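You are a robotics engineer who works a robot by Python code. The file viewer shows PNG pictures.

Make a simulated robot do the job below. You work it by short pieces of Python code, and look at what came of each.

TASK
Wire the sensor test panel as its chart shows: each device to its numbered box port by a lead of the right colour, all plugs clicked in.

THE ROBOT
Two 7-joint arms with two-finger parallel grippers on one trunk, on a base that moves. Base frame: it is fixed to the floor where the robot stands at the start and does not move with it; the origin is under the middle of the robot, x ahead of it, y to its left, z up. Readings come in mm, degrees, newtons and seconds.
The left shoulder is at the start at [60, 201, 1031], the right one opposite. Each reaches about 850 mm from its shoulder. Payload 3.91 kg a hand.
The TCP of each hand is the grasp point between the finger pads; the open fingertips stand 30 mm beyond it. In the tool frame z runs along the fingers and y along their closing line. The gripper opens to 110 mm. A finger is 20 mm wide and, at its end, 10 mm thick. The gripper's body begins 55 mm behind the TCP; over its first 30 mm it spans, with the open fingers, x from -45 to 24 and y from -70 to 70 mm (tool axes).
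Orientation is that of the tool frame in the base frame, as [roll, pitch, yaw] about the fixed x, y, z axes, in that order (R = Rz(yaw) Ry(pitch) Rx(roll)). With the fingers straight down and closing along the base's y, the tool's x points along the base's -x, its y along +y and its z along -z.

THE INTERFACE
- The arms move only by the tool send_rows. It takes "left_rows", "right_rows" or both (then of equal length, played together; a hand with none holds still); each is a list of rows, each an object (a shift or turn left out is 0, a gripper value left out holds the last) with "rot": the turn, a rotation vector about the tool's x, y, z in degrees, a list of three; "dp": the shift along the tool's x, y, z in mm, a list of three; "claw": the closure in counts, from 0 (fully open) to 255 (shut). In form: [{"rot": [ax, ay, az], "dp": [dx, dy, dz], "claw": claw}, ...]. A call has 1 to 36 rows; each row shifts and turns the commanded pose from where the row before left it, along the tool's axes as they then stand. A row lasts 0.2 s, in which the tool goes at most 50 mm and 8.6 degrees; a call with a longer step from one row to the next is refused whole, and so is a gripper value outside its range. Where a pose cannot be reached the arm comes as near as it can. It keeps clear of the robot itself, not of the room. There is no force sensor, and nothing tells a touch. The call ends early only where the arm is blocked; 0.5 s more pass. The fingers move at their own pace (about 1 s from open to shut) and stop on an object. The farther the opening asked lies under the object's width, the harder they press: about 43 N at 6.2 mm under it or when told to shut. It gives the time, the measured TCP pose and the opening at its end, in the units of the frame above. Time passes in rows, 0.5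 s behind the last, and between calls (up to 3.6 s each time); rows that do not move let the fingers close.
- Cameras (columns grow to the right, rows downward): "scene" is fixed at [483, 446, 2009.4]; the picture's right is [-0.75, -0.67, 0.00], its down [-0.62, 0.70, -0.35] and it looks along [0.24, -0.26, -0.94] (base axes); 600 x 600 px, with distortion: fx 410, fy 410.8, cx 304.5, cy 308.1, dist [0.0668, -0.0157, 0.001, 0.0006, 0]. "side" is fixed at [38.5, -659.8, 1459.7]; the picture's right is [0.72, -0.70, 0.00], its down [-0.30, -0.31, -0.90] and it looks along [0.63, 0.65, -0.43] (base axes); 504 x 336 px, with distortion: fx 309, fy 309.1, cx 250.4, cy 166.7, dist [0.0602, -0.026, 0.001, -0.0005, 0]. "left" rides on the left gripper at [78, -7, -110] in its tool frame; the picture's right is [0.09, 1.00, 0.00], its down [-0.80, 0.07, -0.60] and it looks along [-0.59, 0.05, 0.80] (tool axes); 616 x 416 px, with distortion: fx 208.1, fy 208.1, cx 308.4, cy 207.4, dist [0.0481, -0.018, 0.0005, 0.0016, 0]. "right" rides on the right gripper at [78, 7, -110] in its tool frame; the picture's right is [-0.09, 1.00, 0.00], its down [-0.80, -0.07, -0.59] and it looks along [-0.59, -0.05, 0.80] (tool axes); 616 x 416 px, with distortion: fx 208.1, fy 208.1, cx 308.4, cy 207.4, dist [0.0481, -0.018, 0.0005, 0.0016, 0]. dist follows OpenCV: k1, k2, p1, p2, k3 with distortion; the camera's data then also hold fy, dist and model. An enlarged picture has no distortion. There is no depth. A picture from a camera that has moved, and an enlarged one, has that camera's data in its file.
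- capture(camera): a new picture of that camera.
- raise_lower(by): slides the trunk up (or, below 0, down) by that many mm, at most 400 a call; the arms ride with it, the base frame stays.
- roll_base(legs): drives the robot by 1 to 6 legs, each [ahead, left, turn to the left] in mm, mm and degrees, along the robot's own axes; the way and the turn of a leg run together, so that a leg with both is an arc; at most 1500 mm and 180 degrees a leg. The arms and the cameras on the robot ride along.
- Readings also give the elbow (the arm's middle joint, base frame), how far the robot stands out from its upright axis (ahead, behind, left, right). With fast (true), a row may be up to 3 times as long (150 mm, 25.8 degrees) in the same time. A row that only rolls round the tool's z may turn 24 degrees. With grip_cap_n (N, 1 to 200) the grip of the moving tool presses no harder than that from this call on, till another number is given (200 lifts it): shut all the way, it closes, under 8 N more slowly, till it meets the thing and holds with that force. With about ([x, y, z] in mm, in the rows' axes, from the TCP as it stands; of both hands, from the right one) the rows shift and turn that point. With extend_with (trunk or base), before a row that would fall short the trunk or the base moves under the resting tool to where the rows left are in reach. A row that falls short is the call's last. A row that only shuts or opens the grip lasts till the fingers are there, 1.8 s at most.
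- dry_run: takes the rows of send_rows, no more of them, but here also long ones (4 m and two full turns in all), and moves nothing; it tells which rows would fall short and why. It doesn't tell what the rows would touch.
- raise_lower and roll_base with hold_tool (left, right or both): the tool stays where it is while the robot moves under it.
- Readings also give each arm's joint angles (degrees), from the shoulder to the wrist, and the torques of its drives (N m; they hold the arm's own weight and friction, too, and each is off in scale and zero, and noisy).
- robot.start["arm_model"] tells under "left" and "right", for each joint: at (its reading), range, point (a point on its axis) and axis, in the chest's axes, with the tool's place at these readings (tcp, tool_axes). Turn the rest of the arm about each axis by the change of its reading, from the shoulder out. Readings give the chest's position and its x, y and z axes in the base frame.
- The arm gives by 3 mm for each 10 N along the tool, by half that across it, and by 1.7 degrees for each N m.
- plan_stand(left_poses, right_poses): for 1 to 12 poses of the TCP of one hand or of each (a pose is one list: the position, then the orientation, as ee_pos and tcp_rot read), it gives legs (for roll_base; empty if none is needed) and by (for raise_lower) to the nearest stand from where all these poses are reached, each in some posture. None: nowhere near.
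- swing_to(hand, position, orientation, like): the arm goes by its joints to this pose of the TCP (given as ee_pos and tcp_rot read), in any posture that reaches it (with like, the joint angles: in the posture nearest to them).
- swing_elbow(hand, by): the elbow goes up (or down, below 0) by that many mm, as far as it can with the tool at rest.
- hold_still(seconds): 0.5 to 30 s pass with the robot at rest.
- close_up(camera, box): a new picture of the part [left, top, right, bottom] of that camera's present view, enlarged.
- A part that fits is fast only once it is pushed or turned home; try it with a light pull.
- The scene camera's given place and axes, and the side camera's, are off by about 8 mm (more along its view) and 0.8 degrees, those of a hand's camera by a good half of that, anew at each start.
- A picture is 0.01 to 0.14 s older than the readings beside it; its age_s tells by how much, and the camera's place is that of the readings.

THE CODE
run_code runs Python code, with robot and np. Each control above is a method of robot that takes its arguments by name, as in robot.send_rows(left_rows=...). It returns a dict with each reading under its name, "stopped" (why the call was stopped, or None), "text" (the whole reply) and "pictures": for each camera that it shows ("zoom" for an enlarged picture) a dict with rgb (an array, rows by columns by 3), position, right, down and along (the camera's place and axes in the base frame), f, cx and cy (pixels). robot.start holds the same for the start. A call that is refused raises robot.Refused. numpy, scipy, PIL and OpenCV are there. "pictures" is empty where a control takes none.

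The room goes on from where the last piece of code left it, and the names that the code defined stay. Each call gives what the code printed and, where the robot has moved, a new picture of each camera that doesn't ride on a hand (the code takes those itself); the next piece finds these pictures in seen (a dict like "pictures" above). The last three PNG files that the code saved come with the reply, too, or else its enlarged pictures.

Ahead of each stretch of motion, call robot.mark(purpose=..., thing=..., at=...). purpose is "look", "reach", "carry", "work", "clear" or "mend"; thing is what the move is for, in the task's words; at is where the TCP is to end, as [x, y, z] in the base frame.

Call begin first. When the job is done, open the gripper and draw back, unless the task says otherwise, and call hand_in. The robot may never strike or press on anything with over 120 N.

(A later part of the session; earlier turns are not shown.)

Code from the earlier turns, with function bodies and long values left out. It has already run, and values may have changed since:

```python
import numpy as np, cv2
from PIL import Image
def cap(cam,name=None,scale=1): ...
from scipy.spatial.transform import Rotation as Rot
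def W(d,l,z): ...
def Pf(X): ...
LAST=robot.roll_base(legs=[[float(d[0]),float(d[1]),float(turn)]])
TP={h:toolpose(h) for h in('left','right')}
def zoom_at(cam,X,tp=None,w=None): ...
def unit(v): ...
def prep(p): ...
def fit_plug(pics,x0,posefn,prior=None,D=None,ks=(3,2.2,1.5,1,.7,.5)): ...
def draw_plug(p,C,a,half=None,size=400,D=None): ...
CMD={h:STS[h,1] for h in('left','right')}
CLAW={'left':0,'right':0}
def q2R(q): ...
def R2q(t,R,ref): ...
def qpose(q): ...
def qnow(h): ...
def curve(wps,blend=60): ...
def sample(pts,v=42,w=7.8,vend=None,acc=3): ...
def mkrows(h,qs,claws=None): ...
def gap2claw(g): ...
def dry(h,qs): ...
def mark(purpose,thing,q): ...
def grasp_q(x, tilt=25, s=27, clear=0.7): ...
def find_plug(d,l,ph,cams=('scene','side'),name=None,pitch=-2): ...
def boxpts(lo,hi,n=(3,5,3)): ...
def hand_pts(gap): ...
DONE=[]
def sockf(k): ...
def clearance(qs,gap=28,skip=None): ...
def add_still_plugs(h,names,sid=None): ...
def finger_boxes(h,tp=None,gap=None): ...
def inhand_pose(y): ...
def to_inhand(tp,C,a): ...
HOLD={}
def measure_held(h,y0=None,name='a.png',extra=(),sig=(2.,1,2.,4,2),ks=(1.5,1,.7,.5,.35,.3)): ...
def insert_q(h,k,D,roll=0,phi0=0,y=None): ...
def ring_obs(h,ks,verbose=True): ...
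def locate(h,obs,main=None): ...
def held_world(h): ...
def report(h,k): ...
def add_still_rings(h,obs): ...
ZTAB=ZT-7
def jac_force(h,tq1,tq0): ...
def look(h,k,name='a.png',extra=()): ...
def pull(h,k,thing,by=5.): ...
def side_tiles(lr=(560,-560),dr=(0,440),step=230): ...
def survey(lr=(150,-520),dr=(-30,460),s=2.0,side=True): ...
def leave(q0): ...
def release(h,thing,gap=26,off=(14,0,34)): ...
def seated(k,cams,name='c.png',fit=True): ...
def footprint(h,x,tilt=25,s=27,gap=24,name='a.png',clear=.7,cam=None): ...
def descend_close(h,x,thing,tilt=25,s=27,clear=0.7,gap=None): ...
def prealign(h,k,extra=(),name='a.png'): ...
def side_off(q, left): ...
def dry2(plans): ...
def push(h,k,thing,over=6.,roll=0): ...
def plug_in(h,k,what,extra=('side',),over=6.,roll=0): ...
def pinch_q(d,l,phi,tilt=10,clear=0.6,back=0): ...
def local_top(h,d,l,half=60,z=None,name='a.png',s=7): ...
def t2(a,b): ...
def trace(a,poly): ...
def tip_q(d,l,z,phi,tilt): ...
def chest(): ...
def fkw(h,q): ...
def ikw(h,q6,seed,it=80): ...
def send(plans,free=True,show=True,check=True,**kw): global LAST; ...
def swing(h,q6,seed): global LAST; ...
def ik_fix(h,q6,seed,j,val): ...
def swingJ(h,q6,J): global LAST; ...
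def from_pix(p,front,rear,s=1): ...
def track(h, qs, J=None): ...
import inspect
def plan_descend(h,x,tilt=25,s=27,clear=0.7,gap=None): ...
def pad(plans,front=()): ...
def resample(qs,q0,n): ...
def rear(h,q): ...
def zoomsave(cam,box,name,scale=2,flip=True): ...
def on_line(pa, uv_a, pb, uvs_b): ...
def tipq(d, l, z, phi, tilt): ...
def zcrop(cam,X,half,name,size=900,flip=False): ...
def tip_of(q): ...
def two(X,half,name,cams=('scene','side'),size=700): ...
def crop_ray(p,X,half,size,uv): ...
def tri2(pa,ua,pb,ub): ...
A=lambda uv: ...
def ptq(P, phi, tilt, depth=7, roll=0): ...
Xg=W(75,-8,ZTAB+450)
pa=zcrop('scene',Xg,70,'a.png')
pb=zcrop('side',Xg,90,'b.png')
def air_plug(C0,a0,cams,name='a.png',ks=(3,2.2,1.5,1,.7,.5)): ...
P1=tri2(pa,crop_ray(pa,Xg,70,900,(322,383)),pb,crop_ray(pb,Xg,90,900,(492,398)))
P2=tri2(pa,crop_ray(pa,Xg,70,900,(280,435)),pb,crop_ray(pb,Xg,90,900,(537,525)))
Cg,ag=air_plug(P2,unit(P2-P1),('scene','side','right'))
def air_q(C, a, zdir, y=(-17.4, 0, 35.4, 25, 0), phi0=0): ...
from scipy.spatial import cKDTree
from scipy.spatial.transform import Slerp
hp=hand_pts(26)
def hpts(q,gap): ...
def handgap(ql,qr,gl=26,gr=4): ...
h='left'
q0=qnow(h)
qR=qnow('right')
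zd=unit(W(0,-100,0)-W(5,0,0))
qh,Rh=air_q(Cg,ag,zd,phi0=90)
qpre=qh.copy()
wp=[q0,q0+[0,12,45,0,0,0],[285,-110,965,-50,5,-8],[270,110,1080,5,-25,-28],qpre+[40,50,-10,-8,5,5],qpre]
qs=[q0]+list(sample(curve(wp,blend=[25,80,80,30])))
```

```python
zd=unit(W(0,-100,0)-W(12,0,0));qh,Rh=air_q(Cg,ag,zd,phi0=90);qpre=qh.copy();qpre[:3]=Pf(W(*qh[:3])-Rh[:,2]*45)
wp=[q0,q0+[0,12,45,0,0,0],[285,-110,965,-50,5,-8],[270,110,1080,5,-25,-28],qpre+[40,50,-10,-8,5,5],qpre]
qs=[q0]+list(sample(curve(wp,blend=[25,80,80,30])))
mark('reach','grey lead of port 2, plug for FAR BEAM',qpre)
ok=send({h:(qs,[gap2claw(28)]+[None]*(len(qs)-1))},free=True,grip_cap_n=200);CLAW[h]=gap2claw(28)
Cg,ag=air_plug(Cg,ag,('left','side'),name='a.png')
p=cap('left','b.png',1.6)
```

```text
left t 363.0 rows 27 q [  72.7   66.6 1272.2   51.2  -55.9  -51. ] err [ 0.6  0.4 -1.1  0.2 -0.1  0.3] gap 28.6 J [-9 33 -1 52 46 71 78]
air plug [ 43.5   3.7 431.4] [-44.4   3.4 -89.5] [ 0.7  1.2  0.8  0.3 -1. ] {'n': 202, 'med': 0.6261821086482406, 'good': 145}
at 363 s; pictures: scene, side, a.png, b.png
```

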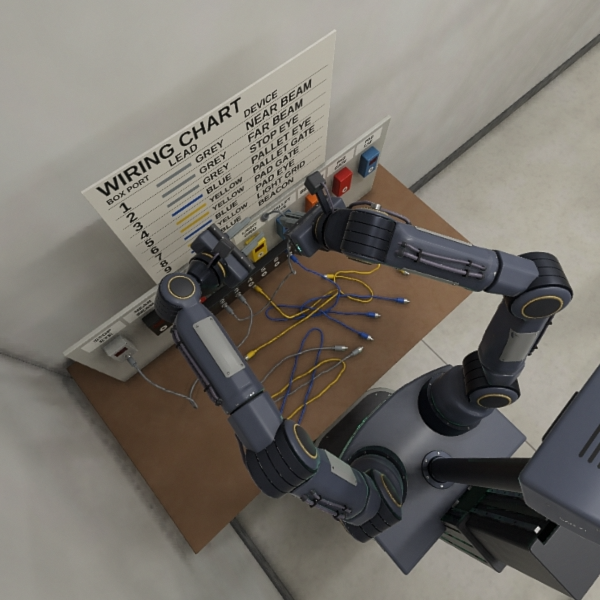

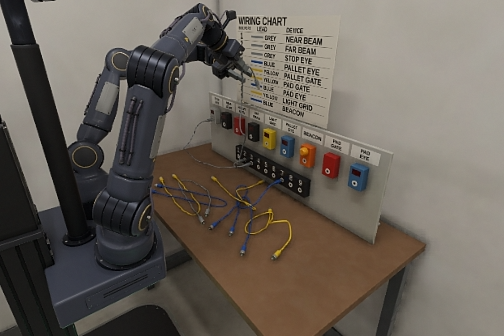

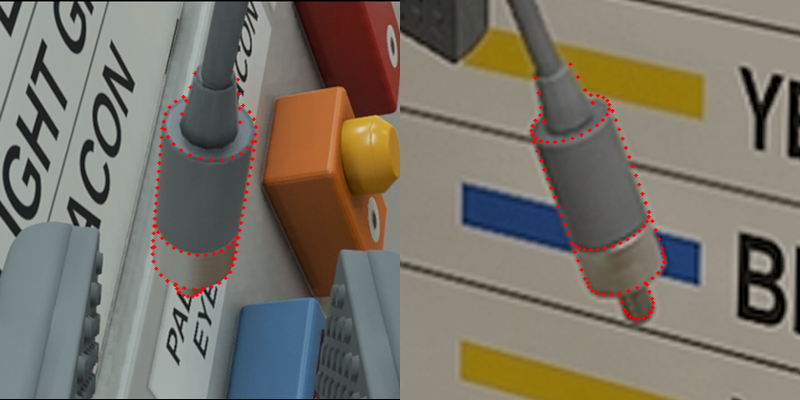

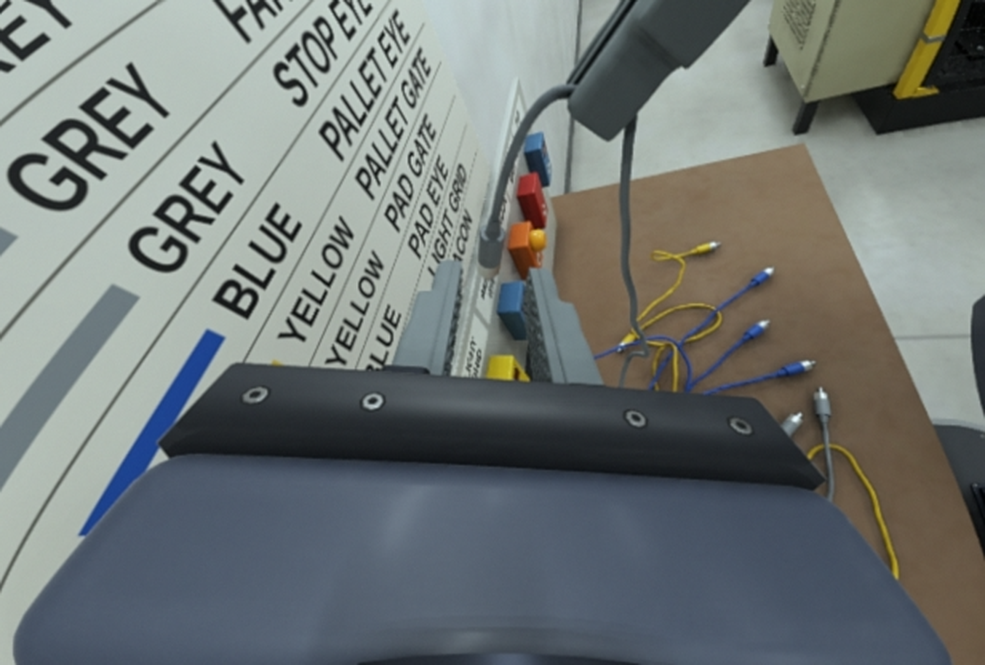

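```python
CMD[h]=TP[h];q0=qnow(h);y0=np.array((-16.8,0,34.0,25,0))
qh,Rh=air_q(Cg,ag,zd,y=y0,phi0=51)
qs=list(sample(curve([q0,qh]),v=18,acc=2,vend=3))
mark('reach','grey lead of port 2, plug for FAR BEAM',qh)
ok=send({h:(qs+[qh],[None]*len(qs)+[255])},free=False)
HOLD[h]=y0
y,im=measure_held(h,extra=('side',),ks=(2.5,1.5,1,.7,.5,.35,.3),name='a.png')
survey((350,-450),(-20,440),1.8,side=False);Image.open('a.png').save('b.png');Image.fromarray(im).save('a.png')
```

```text
left t 365.1 rows 6 q [  59.3   26.3 1256.3   51.7  -54.9  -50.8] err [-0.4  0.1 -0.   0.3 -0.2  0.3] gap 12.5 J [-13  37  -1  52  45  66  78]
held [-15.58   0.49  34.67  26.21   0.81] change [1.22 0.49 0.67 1.21 0.81] {'n': 143, 'med': 0.35328475493749334, 'good': 111}
at 365 s; pictures: scene, side, b.png, a.png
```

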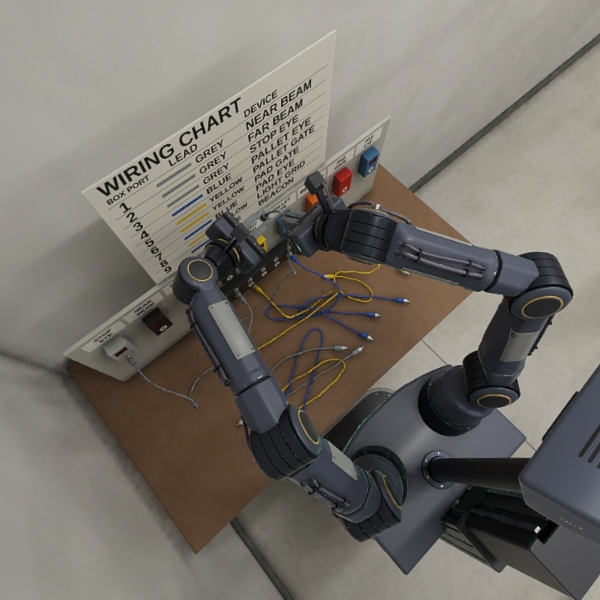

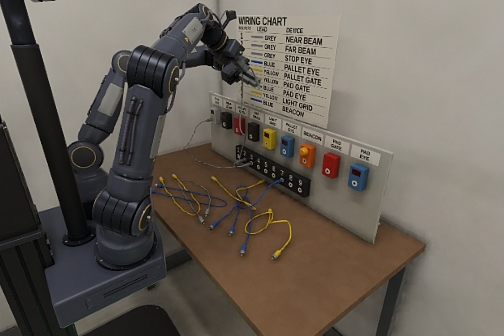

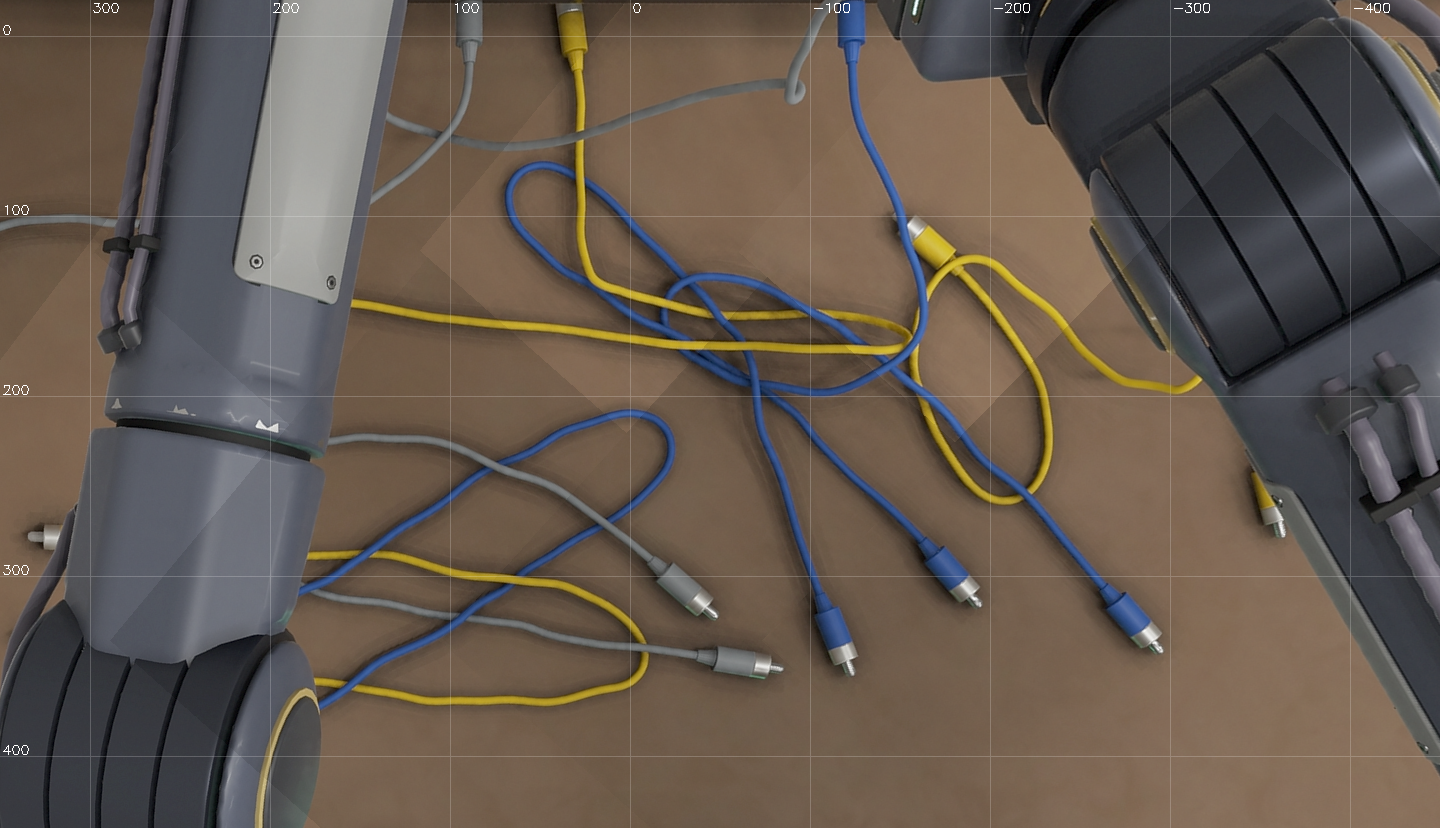

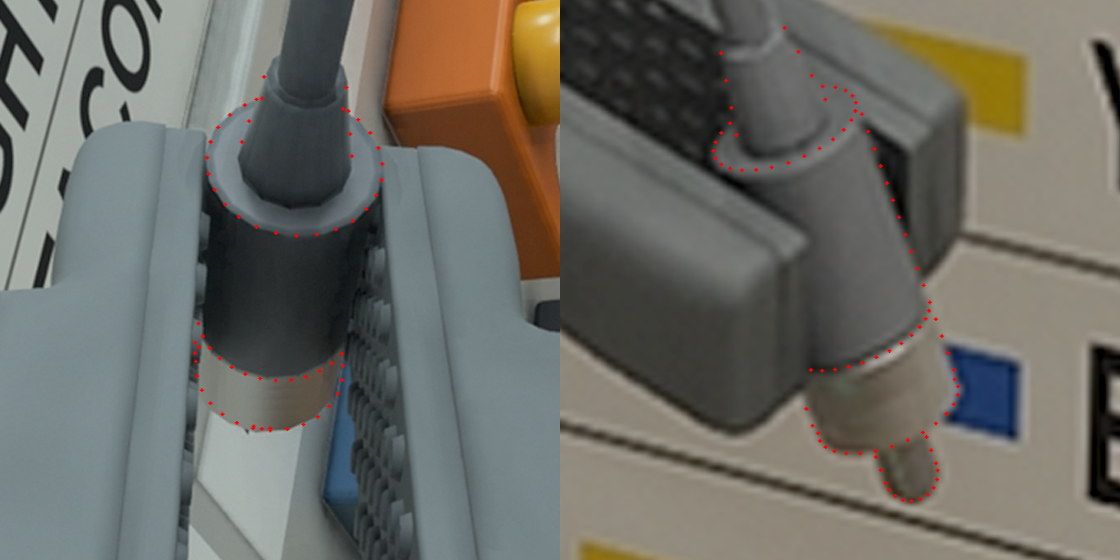

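```python
x1=find_plug(103,-155,45,name='a.png')
Xq=W(110,-155,ZTAB+15);pa=zcrop('scene',Xq,80,'b.png');pb=zcrop('side',Xq,80,'c.png')
```

```text
plug [ 105.8 -154.8  804.6   44.8  -17.5] {'n': 127, 'med': 0.6285648797492076, 'good': 87}
at 365 s; pictures: a.png, b.png, c.png
```

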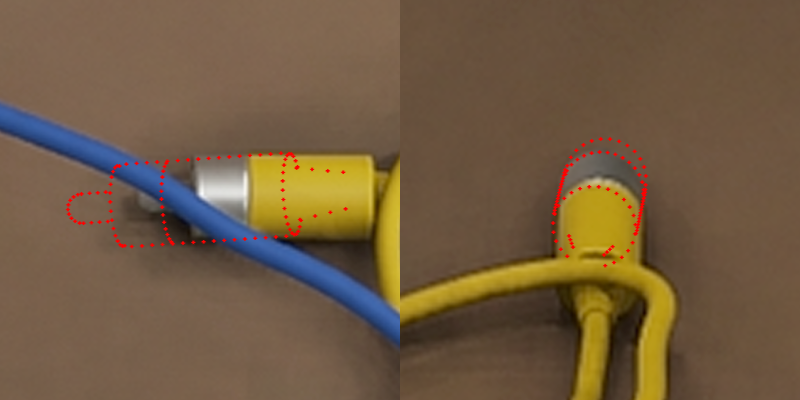

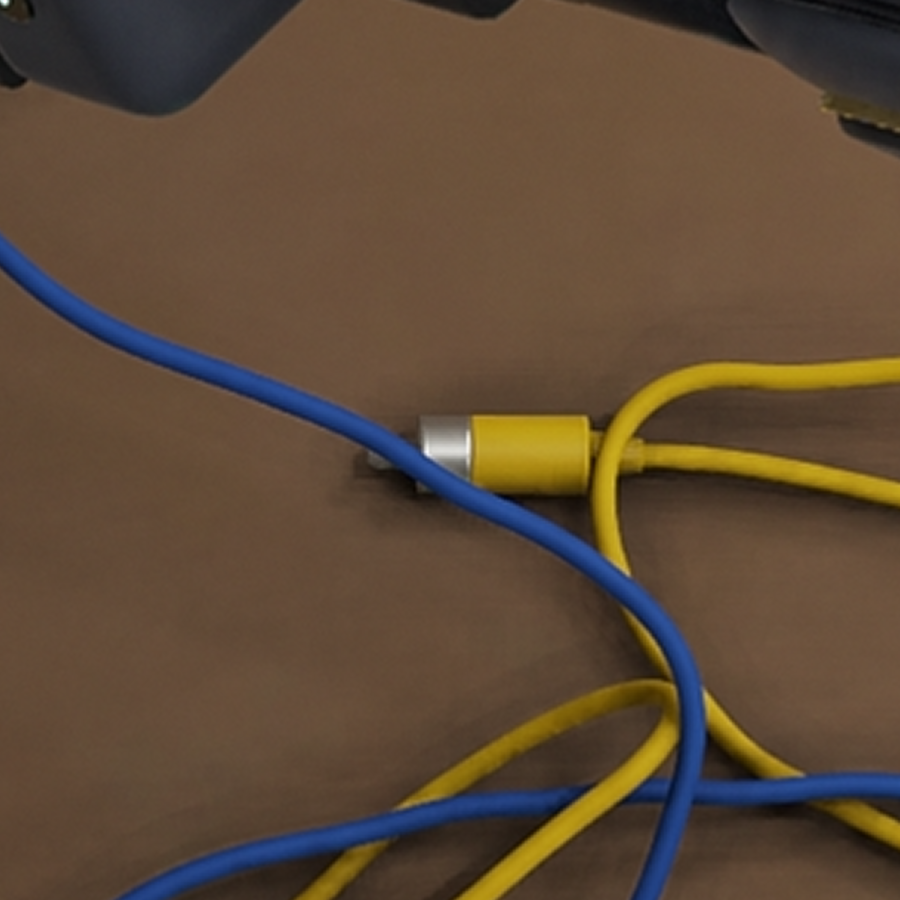

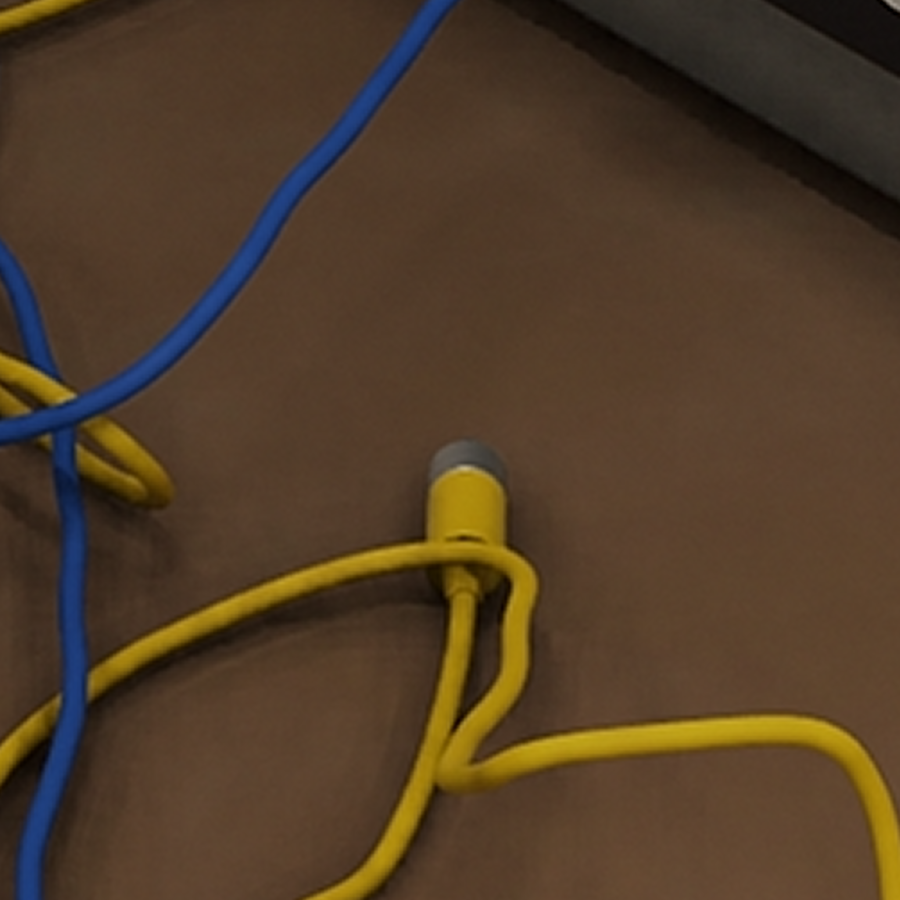

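```python
A=lambda uv:crop_ray(pa,Xq,80,900,uv);Bq=lambda uv:crop_ray(pb,Xq,80,900,uv)
e=from_pix(pa,A((420,455)),A((588,455)),1);x1=find_plug(*e,name='a.png')
polyb=[Bq(u) for u in [(445,0),(380,95),(300,185),(240,275),(170,350),(100,400),(0,435)]]
for uv in [(200,370),(330,415),(430,480),(530,525),(620,582),(680,660),(690,760)]:
    r=on_line(pa,A(uv),pb,polyb);print('B2',np.round(r[0],1),round(r[1],1))
polyb=[Bq(u) for u in [(90,690),(200,620),(330,570),(430,550),(500,555),(525,590),(515,680),(460,760)]]
for uv in [(660,660),(612,560),(605,490),(625,420),(690,378),(800,375)]:
    r=on_line(pa,A(uv),pb,polyb);print('Y1a',np.round(r[0],1),round(r[1],1))
```

```text
plug [ 114.4 -164.2  806.2   48.5   -0.6] {'n': 195, 'med': 0.3902582102045171, 'good': 162}
B2 [  86.8 -113.8   69.3] 0.3
B2 [ 107.4 -125.    68.5] 0.1
B2 [ 126.3 -131.1   64.1] 0.1
B2 [ 142.8 -139.4   60.9] 0.1
B2 [ 159.5 -145.2   56.6] 0.0
B2 [ 175.3 -145.3   50. ] 0.2
B2 [ 187.8 -136.8   42.1] 0.1
Y1a [ 161.8 -158.8    5.3] 0.0
Y1a [ 142.9 -164.4    8.5] 0.1
Y1a [ 124.1 -183.5  -20.5] 0.0
Y1a [ 126.1 -182.6   14.5] 0.0
Y1a [ 128.3 -196.4   15.5] 0.5
Y1a [ 145.7 -204.2   34.1] 0.1
at 365 s; pictures: a.png
```

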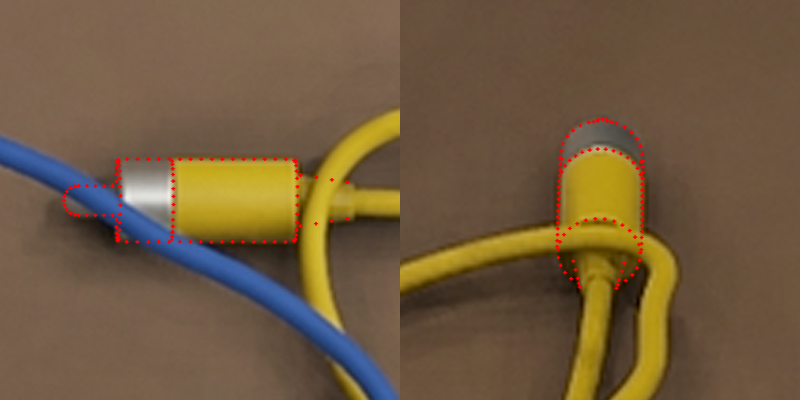

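```python
for h_ in ('left','right'): CMD[h_]=TP[h_]
qR0,qL0=qnow('right'),qnow('left')
qa=grasp_q(x1,25,26)+[14,-16,62,0,0,0]
tR,RR=qpose(qR0);back=qR0.copy();back[:3]=Pf(tR-RR[:,2]*45)
wr=[qR0,back,[230,-150,1200,140,-20,0],qa+[30,-30,90,25,-10,0],qa]
sr=[qR0]+list(sample(curve(wr,blend=[25,80,60])))
tL,RL=qpose(qL0);bl=qL0.copy();bl[:3]=Pf(tL-RL[:,2]*70)+[15,0,0]
qw=np.array([135,440,1255,5,48,0.])
wl=[qL0,bl,[135,260,1270,30,-5,-25],qw]
sl=[qL0]*3+list(sample(curve(wl,blend=[35,80])))
pl=pad({'left':(sl,None),'right':(sr,[gap2claw(24)]+[None]*(len(sr)-1))})
print(len(sl),len(sr),dry2({k:v[0] for k,v in pl.items()}),min(handgap(a,b,13,24) for a,b in zip(pl['left'][0],pl['right'][0])))
print(clearance(sr,24),clearance(sl,13));print(np.round(track('left',sl)[-1]),np.round(track('right',sr)[-1]))
print([round(np.linalg.norm(rear('left',q)-[70,110,ZTAB+35])) for q in sl[3::3]])
print({k:v for k,v in LAST.items() if 'elbow' in k});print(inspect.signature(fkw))
```

```text
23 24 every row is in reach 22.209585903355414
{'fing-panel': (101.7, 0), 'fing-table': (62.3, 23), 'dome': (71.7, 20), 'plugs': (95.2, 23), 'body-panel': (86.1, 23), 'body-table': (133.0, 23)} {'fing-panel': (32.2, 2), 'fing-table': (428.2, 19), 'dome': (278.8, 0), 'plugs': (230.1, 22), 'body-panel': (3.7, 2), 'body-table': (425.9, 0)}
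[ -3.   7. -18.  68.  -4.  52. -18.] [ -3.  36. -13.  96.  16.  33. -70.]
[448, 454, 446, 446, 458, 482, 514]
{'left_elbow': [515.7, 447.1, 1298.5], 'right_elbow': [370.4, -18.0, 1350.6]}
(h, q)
at 365 s; pictures: scene, side
```

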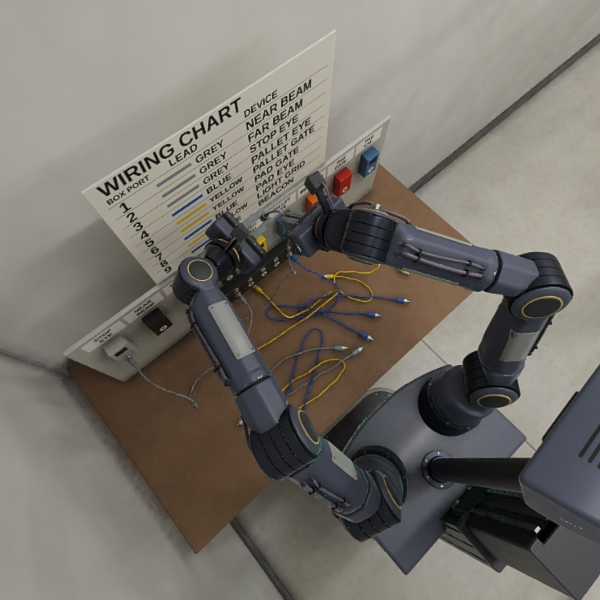

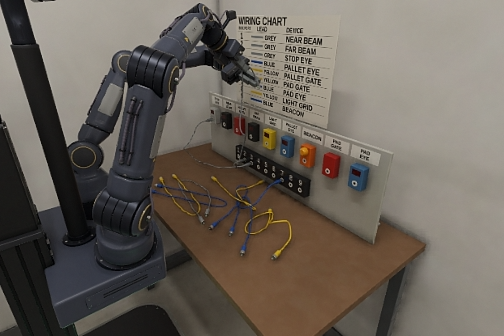

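```python
for qw in ([120,440,1190,5,35,0.],[110,430,1200,0,30,0.],[110,450,1150,0,30,0.]):
    qw=np.array(qw);wl=[qL0,bl,[125,260,1255,30,-10,-25],qw]
    sl=[qL0]*3+list(sample(curve(wl,blend=[35,80])));J=track('left',sl)
    print(qw,np.round(J[-1]),np.round(J[:,1].min()),round(np.linalg.norm(rear('left',qw)-[70,110,ZTAB+35])),clearance(sl[6:],13))
qw=np.array([110,440,1185,0,30,0.]);wl=[qL0,bl,[125,260,1255,30,-10,-25],qw]
sl=[qL0]*3+list(sample(curve(wl,blend=[35,80])))
pl=pad({'left':(sl,None),'right':(sr,[gap2claw(24)]+[None]*(len(sr)-1))})
mark('reach','yellow lead, plug for port 8; grey plug held clear',qa)
ok=send(pl,free=True,grip_cap_n=200);CLAW['right']=gap2claw(24)
x1=find_plug(x1[0],x1[1],x1[3],cams=('right','side'),name='b.png')
footprint('right',x1,25,26,24,name='c.png')
survey((480,-250),(-20,440),1.8,side=False)
```

```text
[ 120.  440. 1190.    5.   35.    0.] [  0.  16. -19.  65.  -5.  60. -17.] 16.0 470 {'fing-panel': (72.9, 0), 'fing-table': (360.8, 15), 'dome': (372.3, 0), 'plugs': (162.8, 15), 'body-panel': (38.2, 0), 'body-table': (411.6, 15)}
[ 110.  430. 1200.    0.   30.    0.] [ -0.  21. -19.  54.  -2.  71. -21.] 21.0 470 {'fing-panel': (72.8, 0), 'fing-table': (370.2, 15), 'dome': (371.8, 0), 'plugs': (169.9, 15), 'body-panel': (38.2, 0), 'body-table': (433.4, 15)}
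[ 110.  450. 1150.    0.   30.    0.] [  6.  21. -16.  62.  -1.  63. -25.] 21.0 450 {'fing-panel': (72.8, 0), 'fing-table': (320.2, 15), 'dome': (371.8, 0), 'plugs': (123.2, 15), 'body-panel': (38.2, 0), 'body-table': (383.4, 15)}
Traceback (most recent call last):
  File "code131", line 9, in <module>
    ok=send(pl,free=True,grip_cap_n=200);CLAW['right']=gap2claw(24)
  File "code67", line 7, in send
    if 'every row is in reach' not in t: raise RuntimeError('not sent: '+t)
                                         ^^^^^^^^^^^^^^^^^^^^^^^^^^^^^^^^^^
RuntimeError: not sent: left hand would fall short: row 12, 13 (row 12: joint 6 at its end (1 is at the shoulder); short by 7.0 mm and 2.0 degrees; another posture of the arm reaches the last pose; with extend_with the robot looks for a place from which the rows are in reach)
at 365 s; pictures: scene, side
```

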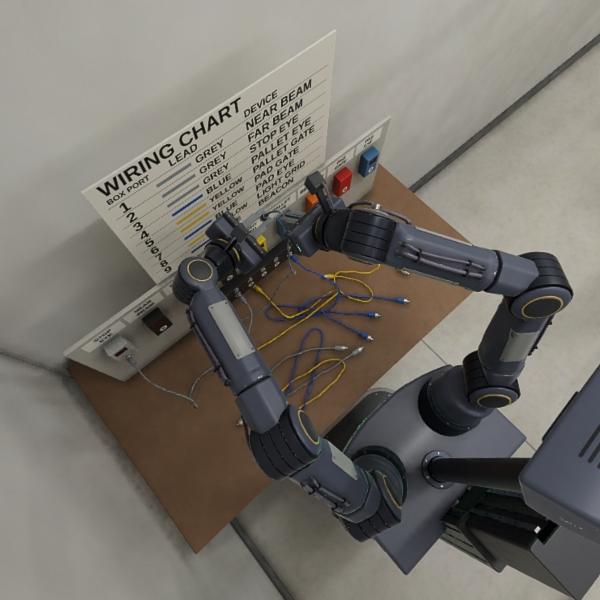

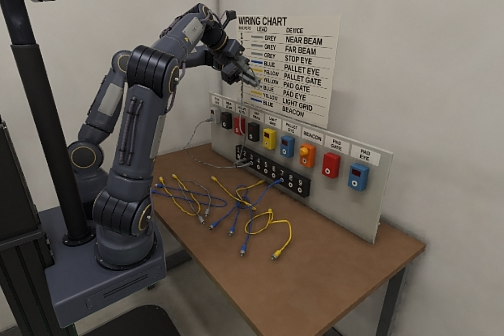

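```python
def mid(qa_,qb_,f,pos=None):
    R=Slerp([0,1],Rot.from_matrix([q2R(qa_),q2R(qb_)]))(f).as_matrix();p=qa_[:3]*(1-f)+qb_[:3]*f if pos is None else pos
    return R2q(W(*p),R,qa_[3]*(1-f)+qb_[3]*f)
wl=[qL0,bl,mid(bl,qw,.35,[150,200,1240]),mid(bl,qw,.7,[150,330,1210]),qw];print(np.round(wl))
sl=[qL0]*3+list(sample(curve(wl,blend=[35,60,60])));J=track('left',sl);print(np.round(J[::3]))
pl=pad({'left':(sl,None),'right':(sr,[gap2claw(24)]+[None]*(len(sr)-1))})
print(min(handgap(a,b,13,24) for a,b in zip(pl['left'][0],pl['right'][0])))
ok=send(pl,free=True,grip_cap_n=200);CLAW['right']=gap2claw(24)
x1=find_plug(x1[0],x1[1],x1[3],cams=('right','side'),name='b.png')
footprint('right',x1,25,26,24,name='c.png')
survey((480,-250),(-20,440),1.8,side=False)
```

```text
[[  59.   26. 1256.   52.  -55.  -51.]
 [  94.   88. 1282.   52.  -55.  -51.]
 [ 150.  200. 1240.   40.  -21.  -40.]
 [ 150.  330. 1210.   24.   10.  -24.]
 [ 110.  440. 1185.    0.   30.    0.]]
[[-13.  37.  -1.  51.  45.  66.  79.]
 [-12.  35.  -1.  52.  45.  67.  78.]
 [ -6.  27.  -3.  54.  40.  80.  70.]
 [ -4.  24.  -5.  54.  27.  90.  52.]
 [ -2.  23.  -7.  52.  14.  94.  31.]
 [  1.  21.  -9.  52.   2.  90.   8.]
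 [  5.  21. -10.  54.  -5.  76. -13.]]
22.209585903355414
left t 370.8 rows 24 q [ 110.  440. 1185.   -0.   30.   -0.] err [ 0.3  0.1 -0.3 -0.1  0.1  0.2] gap 12.5 J [  8  20  -9  56  -6  69 -21]
right t 370.8 rows 24 q [ 138.1 -191.2  892.6   48.5   25.     0. ] err [-0.1 -1.7 -0.9 -0.4 -0.1  0.3] gap 24.5 J [ -3  36 -13  96  16  33 -70]
plug [ 113.  -162.8  805.3   48.5    0.2] {'n': 165, 'med': 0.3678930608240646, 'good': 148}
at 371 s; pictures: scene, side, b.png, c.png, a.png
```

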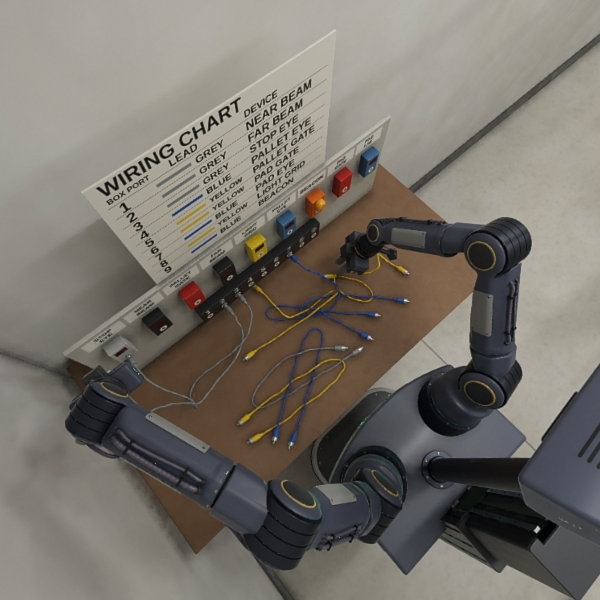

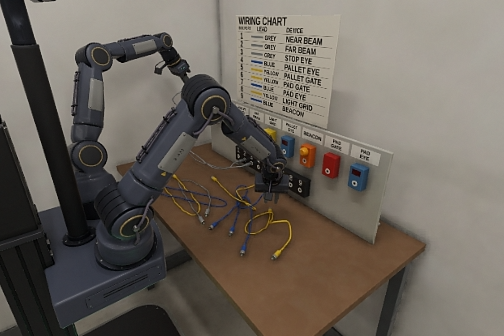

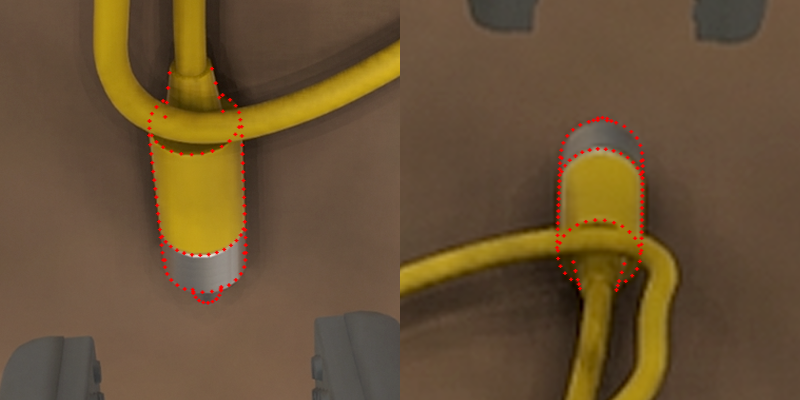

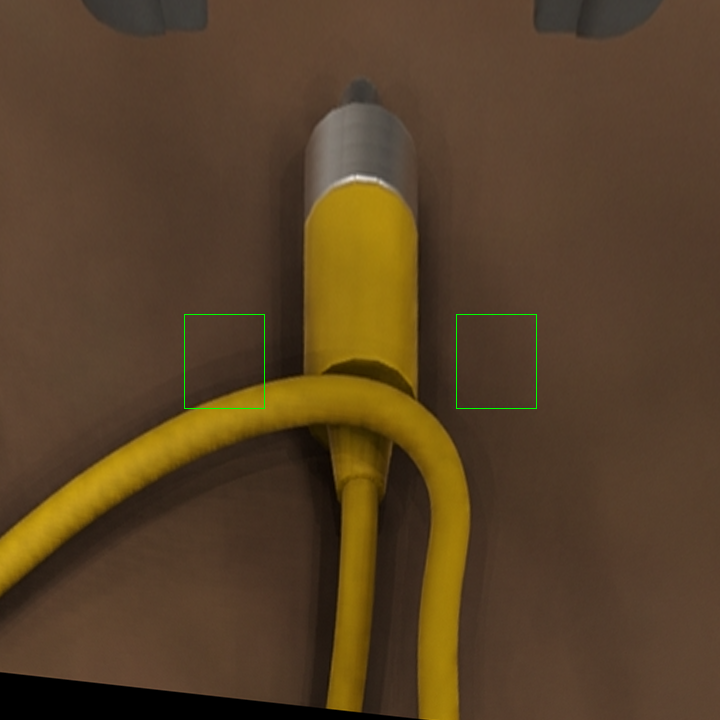

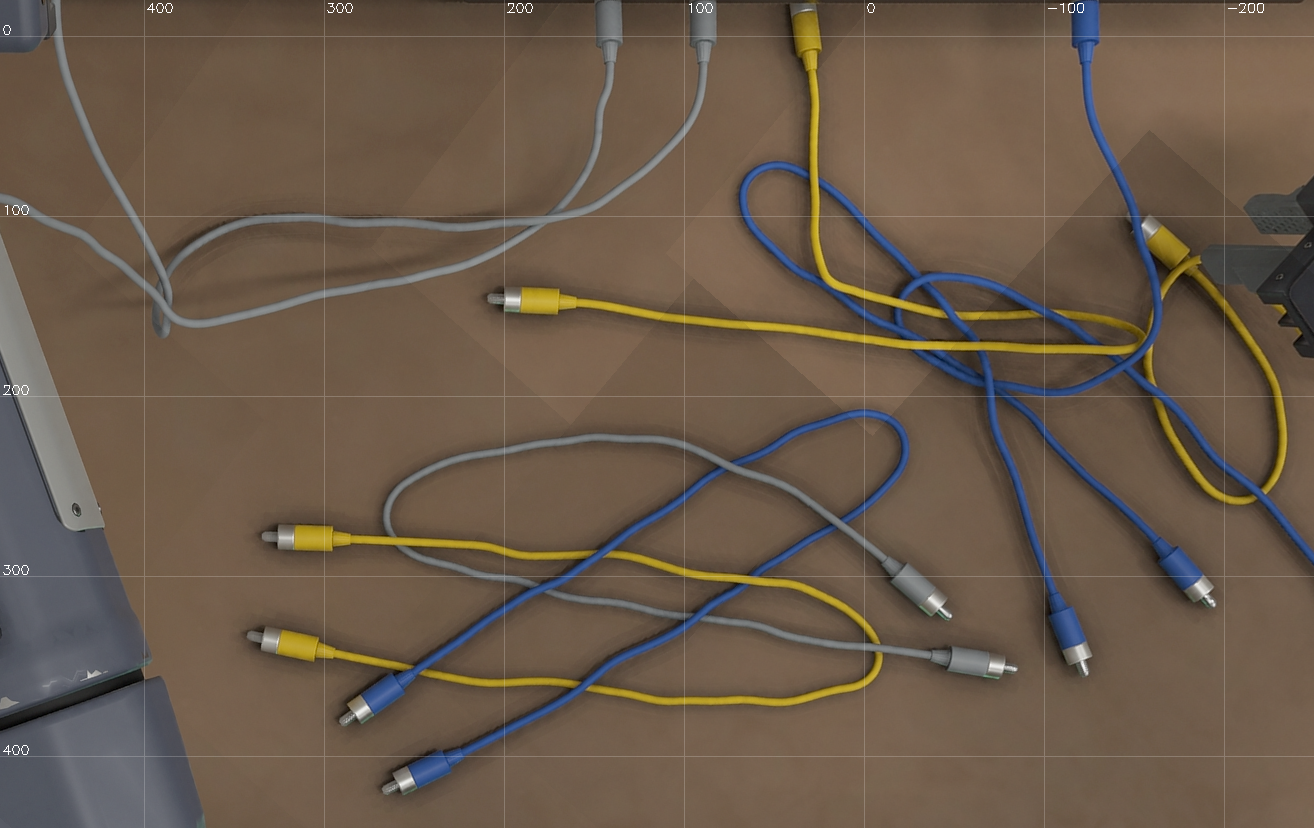

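```python
h='right'
def carry(h,k,wps,thing,blend=40,v=34,D=28,roll=0,vend=4,chk=True):
    CMD[h]=TP[h];q0=qnow(h);qi=insert_q(h,k,D,roll=roll)
    wp=[q0]+[np.array(w(q0,qi) if callable(w) else w,float) for w in wps]+[qi]
    qs=list(sample(curve(wp,blend=blend),v=v,vend=vend));c=clearance(qs[-8:]+[insert_q(h,k,0,roll=roll)],13);print(len(qs),c)
    if chk: assert min(c['fing-panel'][0],c['body-panel'][0],c['dome'][0])>3
    mark('carry',thing,qi)
    for i in range(0,len(qs),36): ok=send({h:(qs[i:i+36],[None]*len(qs[i:i+36]))},free=True)
    return ok
ok=descend_close(h,x1,'yellow lead, plug for port 8',tilt=25,s=25.5)
y,im=measure_held(h,extra=(),ks=(2.5,1.5,1,.7,.5,.35,.3),name='a.png')
print(insert_q(h,'8',28),clearance([insert_q(h,'8',0)],13))
```

```text
right t 372.7 rows 6 q [ 122.4 -173.4  830.6   48.5   25.     0. ] err [ 0.5  0.3  1.2 -0.1 -0.2 -0.2] gap 12.5 J [ -1  45 -11  94  19  26 -72]
expected [-15.77   0.    35.2   24.82   0.  ]
held [-14.27  -0.01  33.62  25.15  -0.36] change [ 1.5  -0.01 -1.58  0.33 -0.36] {'n': 67, 'med': 0.30623333160607774, 'good': 56}
[  55.21 -150.16  898.27    0.36   25.15   -0.  ] {'fing-panel': (5.3, 0), 'fing-table': (68.0, 0), 'dome': (20.2, 0), 'plugs': (23.5, 0), 'body-panel': (12.1, 0), 'body-table': (138.6, 0)}
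at 373 s; pictures: scene, side, a.png
```

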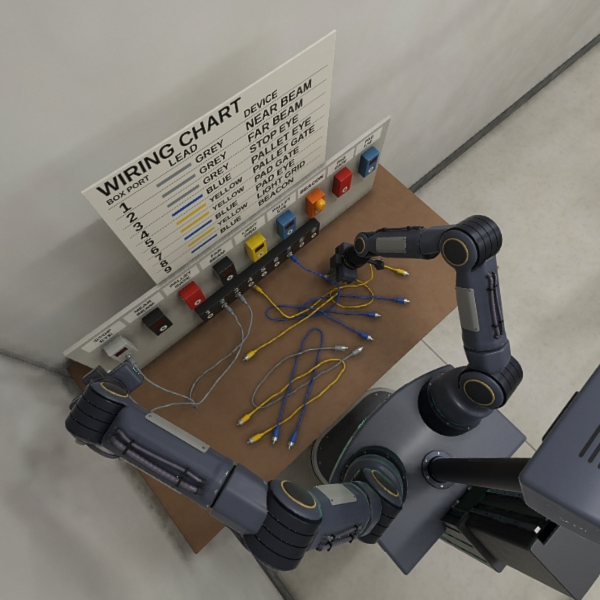

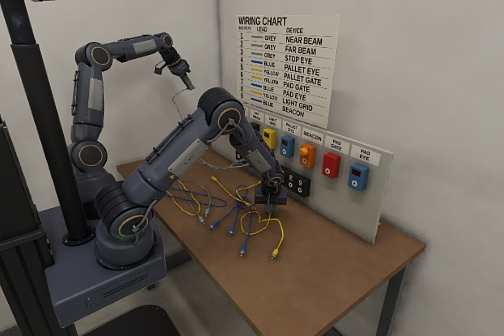

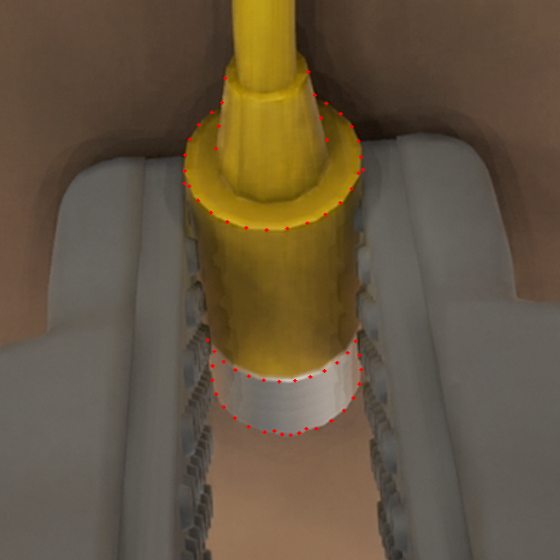

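```python
ok=carry(h,'8',[lambda a,b:a+[-18,-2,14,-10,0,0],lambda a,b:b+[18,-8,-8,8,0,0]],'yellow lead, plug to port 8',blend=15,v=26)
obs=prealign(h,'8',extra=('side',),name='a.png')
```

```text
9 {'fing-panel': (5.3, 8), 'fing-table': (11.5, 0), 'dome': (20.2, 8), 'plugs': (23.5, 8), 'body-panel': (12.1, 8), 'body-table': (82.3, 0)}
right t 376.1 rows 9 q [  55.2 -150.2  898.3    0.4   25.2   -0. ] err [ 0.6  0.3  0.1  0.3  0.3 -0.2] gap 12.4 J [-34  54 -46  85  27  29 -16]
Traceback (most recent call last):
  File "code36", line 7, in prealign
    obs=ring_obs(h,[x for j,x in enumerate(row) if abs(j-i)<=4 and x not in DONE],verbose=False);print('rings',[(o[0],round(o[3],2),o[4]) for o in obs])
  File "code27", line 10, in ring_obs
    f=fit_ring(p,S,search=4.2)
  File "code20", line 19, in fit_ring
    best=(-9,0,0);v=visf(ring_pts(S,RR)[0])
                         ~~~~~~~~^^^^^^
  File "code20", line 4, in ring_pts
    t=np.linspace(0,2*np.pi,n,endpoint=False)[:,None];return S+r*(np.cos(t)*PL+np.sin(t)*Z),-np.sin(t)*PL+np.cos(t)*Z
                                                               ~^^~~~~~~~~~~~~~~~~~~~~~~~~~
ValueError: operands could not be broadcast together with shapes (3,3) (48,3)
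at 376 s; pictures: scene, side, 1005_zoom.png
```

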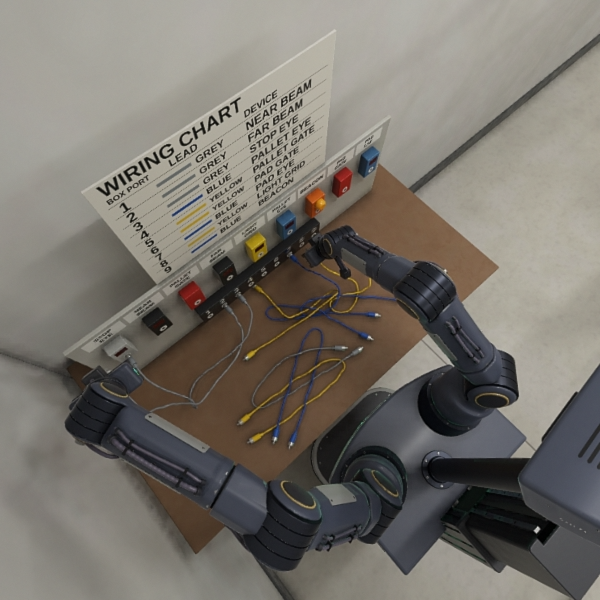

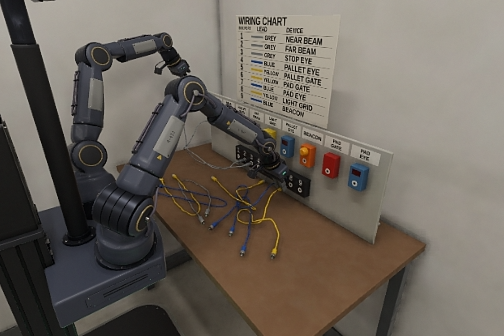

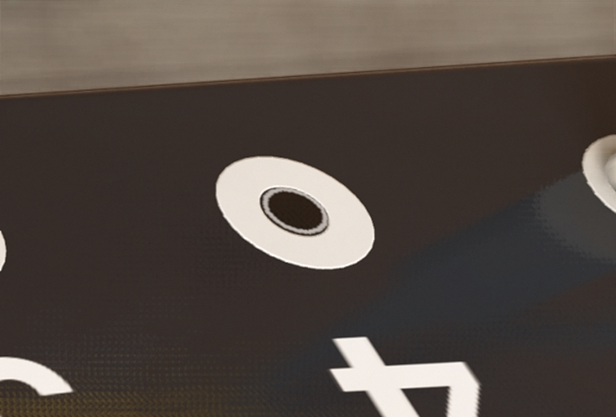

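```python
import dis,types
def gl(code):
    s={i.argval for i in dis.get_instructions(code) if i.opname=='LOAD_GLOBAL'}
    for c in code.co_consts:
        if isinstance(c,types.CodeType): s|=gl(c)
    return s
use={}
for n_,f_ in list(globals().items()):
    if isinstance(f_,types.FunctionType) and f_.__code__.co_filename.startswith('code'):
        for g_ in gl(f_.__code__):
            if g_ in globals() and not callable(globals()[g_]) and not isinstance(globals()[g_],types.ModuleType): use.setdefault(g_,[]).append(n_)
for g_,v_ in use.items(): print(g_,str(globals()[g_])[:60].replace('\n',' '),v_[:6])
```

```text
robot <__main__.Robot object at 0x7f12745b4980> ['cu', 'cap', 'dry', 'mark', 'dry2', '_send']
O [('side', None, array([-0.15,  0.07]), 0.0023307306840694556 ['add', 'bundle']
DEV ['STOP', 'NEAR', 'PLG', 'FAR', 'LIGHT', 'PLE', 'BEAC', 'PDG' ['sock_pos', 'test_stand', 'look', 'prealign']
CAM0 {'scene': (array([ 483. ,  446. , 2009.4]), array([[-0.75, - ['bundle', 'toolpose']
STILL {('left', 0): (array([ 417.6,  156.3, 1214.9]), array([[-1., ['bundle', 'add_still_plugs', 'add_still_rings']
PITCH {'Y2a': np.float64(-6.086984682750446), 'Y2b': np.float64(-3 ['bundle', 'add_still_plugs']
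CAMS {'scene': (array([ 483.73,  452.88, 1995.73]), array([[-0.75 ['campose']
PYAW -6.690275722524097 ['setframe', 'Rtool', 'test_stand', 'tablepose', 'q2R', 'R2q']
PO [907.61 134.36   0.  ] ['W', 'Pf', 'topview', 'clearance']
PN [ 0.99 -0.12  0.  ] ['W', 'Pf', 'topview', 'test_stand', 'clearance', 'insert_q']
PL [0.12 0.99 0.  ] ['W', 'Pf', 'topview', 'ring_pts', 'fit_ring', 'clearance']
ZT 805.8577308341509 ['topview', 'scene_tiles', 'test_stand', 'tp5', 'find_plug', 'add_still_plugs']
AM {'left': {'at': [-26.41, 14.59, -0.27, 71.11, -18.33, 102.76 ['fk', 'ik', 'test_stand', 'ik_fix', 'track']
Z [0. 0. 1.] ['Rtool', 'ring_pts', 'fit_ring', 'seated', 'footprint']
plugs0 {'Y2a': (110, -225, 72), 'Y2b': (153, -209, 73), 'B1a': (251 ['test_stand']
tilt 25 ['pose6']
LAST {'stopped': None, 'text': "t: 376.1\nleft_ee_pos: [849.7, 58 ['toolpose', 'send', 'finger_boxes', 'ring_obs', 'jac_force', 'push']
ST {'stopped': None, 'text': 't: 0.0\nleft_ee_pos: [417.6, 156. ['zoom_at', 'ring_obs']
DIM {'R': 7.0, 'Lc': 9.0, 'Lb': 30.0, 'rp': 2.5, 'Lp': 9.2, 'r1' ['fit_plug', 'draw_plug']
use {'robot': ['cu', 'cap', 'dry', 'mark', 'dry2', '_send', 'swi ['res']
FIT {'Y2a': {'scene': ({'position': array([ 481.3 ,  451.03, 199 ['res', 'add_still_plugs']
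M [(array([[285.67, 218.65],        [289.34, 219.5 ],        [ ['res']
keys ['R', 'Lc', 'Lb', 'rp', 'Lp', 'r1', 'r2', 'Lr'] ['res']
RR [[ 0.64 -0.03  0.77]  [-0.02 -1.   -0.02]  [ 0.77  0.   -0.6 ['fit_ring']
R00 [[-1.  0.  0.]  [ 0.  1.  0.]  [ 0.  0. -1.]] ['q2R', 'R2q']
PHI {'left': np.float64(0.0), 'right': np.float64(0.358249118698 ['qnow', '_send', 'swing', 'swingJ']
CMD {'left': (array([ 849.56,  584.22, 1184.93]), array([[-0.86, ['qnow', 'mkrows', 'send', 'descend_close', 'push', '_send']
TP {'left': (array([ 849.48,  584.28, 1184.83]), array([[-0.86, ['send', 'find_plug', 'add_still_plugs', 'descend_close', 'finger_boxes', 'measure_held']
ZTAB 798.8577308341509 ['grasp_q', 'clearance', 'footprint', 'pinch_q', 'local_top', 't2']
DONE ['7', '2', '3', 'STOP'] ['clearance', 'look', 'prealign', 'plug_in']
HOLD {'right': array([-14.27,  -0.01,  33.62,  25.15,  -0.36]), ' ['descend_close', 'measure_held', 'insert_q', 'held_world', 'plan_descend', 'rear']
CLAW {'left': 190, 'right': 199} ['release']
pl {'left': ([array([  59.01,   26.34, 1256.29,   51.89,  -55.0 ['t2', 'trace']
ps {'position': array([  39.25, -662.5 , 1459.29]), 'right': ar ['t2', 'trace']
LOG [('right', array([ 117.31, -236.6 ,  884.7 ,   66.39,   25.  ['_send']
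pa {'position': array([ 483.73,  452.88, 1995.73]), 'right': ar ['A']
Xq [780.3   -6.77 813.86] ['A', 'Bq']
pb {'position': array([  39.25, -662.5 , 1459.29]), 'right': ar ['Bq']
at 376 s; pictures: none, as the robot has not moved
```

```python
RR=9.4
obs=prealign(h,'8',extra=('side',),name='a.png')
```

```text
rings [('4', np.float64(9.47), 48), ('5', np.float64(9.49), 48), ('6', np.float64(9.5), 48), ('8', np.float64(9.49), 36), ('9', np.float64(9.49), 30)]
locate: shift (d,l,z) [ 0.5  -0.44  0.5 ] rot [-0.07  0.    0.15] rms 0.38
held [-14.76  -0.02  34.57  24.96  -0.09] change [-0.49 -0.01  0.95 -0.19  0.27] {'n': 109, 'med': 0.29850848360961935, 'good': 94}
face (d,l,z) [27.91 -0.25  0.  ] tip [18.71 -0.17  0.07] yaw 0.5 pitch 0.4
at 376 s; pictures: a.png
```

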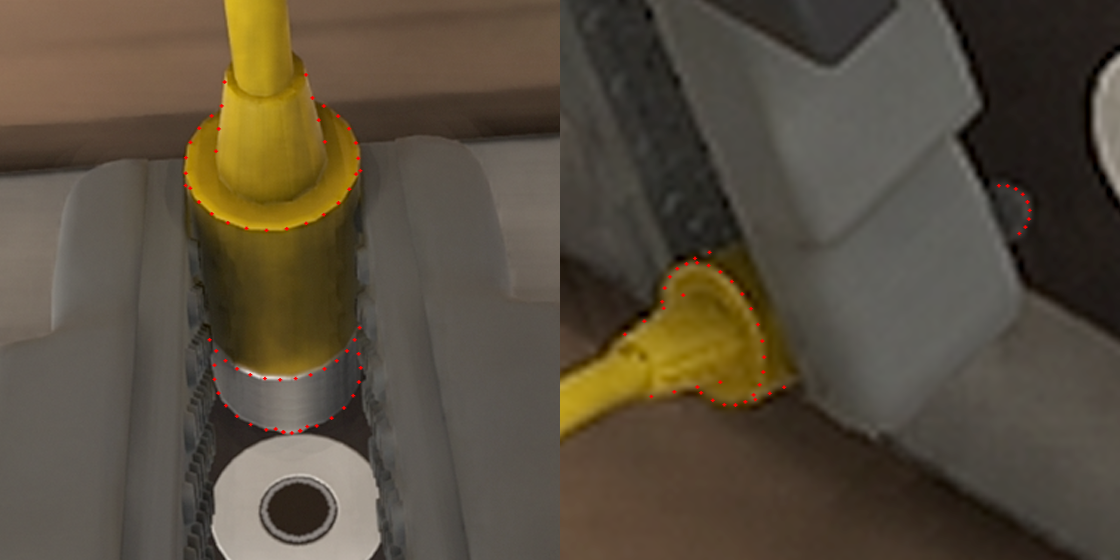

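```python
RR=9.5
r=plug_in('right','8','yellow plug in port 8',extra=('side',));print(DONE)
x2=find_plug(-8,33,3,name='b.png')
survey((300,-420),(-30,400),1.9,side=False)
```

```text
right t 377.8 rows 7 q [  22.  -150.   899.     0.1   25.     0. ] err [ 4.9  0.5 -0.2 -0.  -0.5  0.1] gap 12.4 J [-31  58 -46  76  27  35 -13]
force by torques (n,l,z) [10.1  1.3 -1.2]
rings ['5', '6', '9']
locate: shift (d,l,z) [ 2.41 -0.38  0.52] rot [0.05 0.   0.05] rms 0.24
held [-14.72   0.02  34.92  25.43  -0.05] change [0.04 0.04 0.35 0.47 0.04] {'n': 108, 'med': 0.4338393412149627, 'good': 88}
face (d,l,z) [-0.07  0.03 -0.13] tip [-9.27  0.04 -0.27] yaw 0.1 pitch -0.9
right t 378.5 rows 2 q [  31.  -150.   899.     0.1   25.     0. ] err [-3.5 -0.2  0.5 -0.1  0.6 -0.1] gap 12.4 J [-32  57 -45  77  27  32 -14]
force change by torques (n,l,z) [-16.1   1.    2.3]
rings ['4', '5', '6', '9']
locate: shift (d,l,z) [-0.22  0.13 -0.41] rot [ 0.03 -0.    0.02] rms 0.37
held [-14.79  -0.    34.86  25.25  -0.06] change [-0.07 -0.02 -0.06 -0.18 -0.01] {'n': 110, 'med': 0.3967685577952087, 'good': 85}
face (d,l,z) [-0.05 -0.   -0.07] tip [-9.25 -0.01 -0.04] yaw -0.0 pitch 0.2
HOLDS
['7', '2', '3', 'STOP', '8']
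plug [ -5.7  31.6 805.9   9.7  -0.6] {'n': 199, 'med': 0.2926088308819579, 'good': 174}
at 378 s; pictures: scene, side, c.png, b.png, a.png
```

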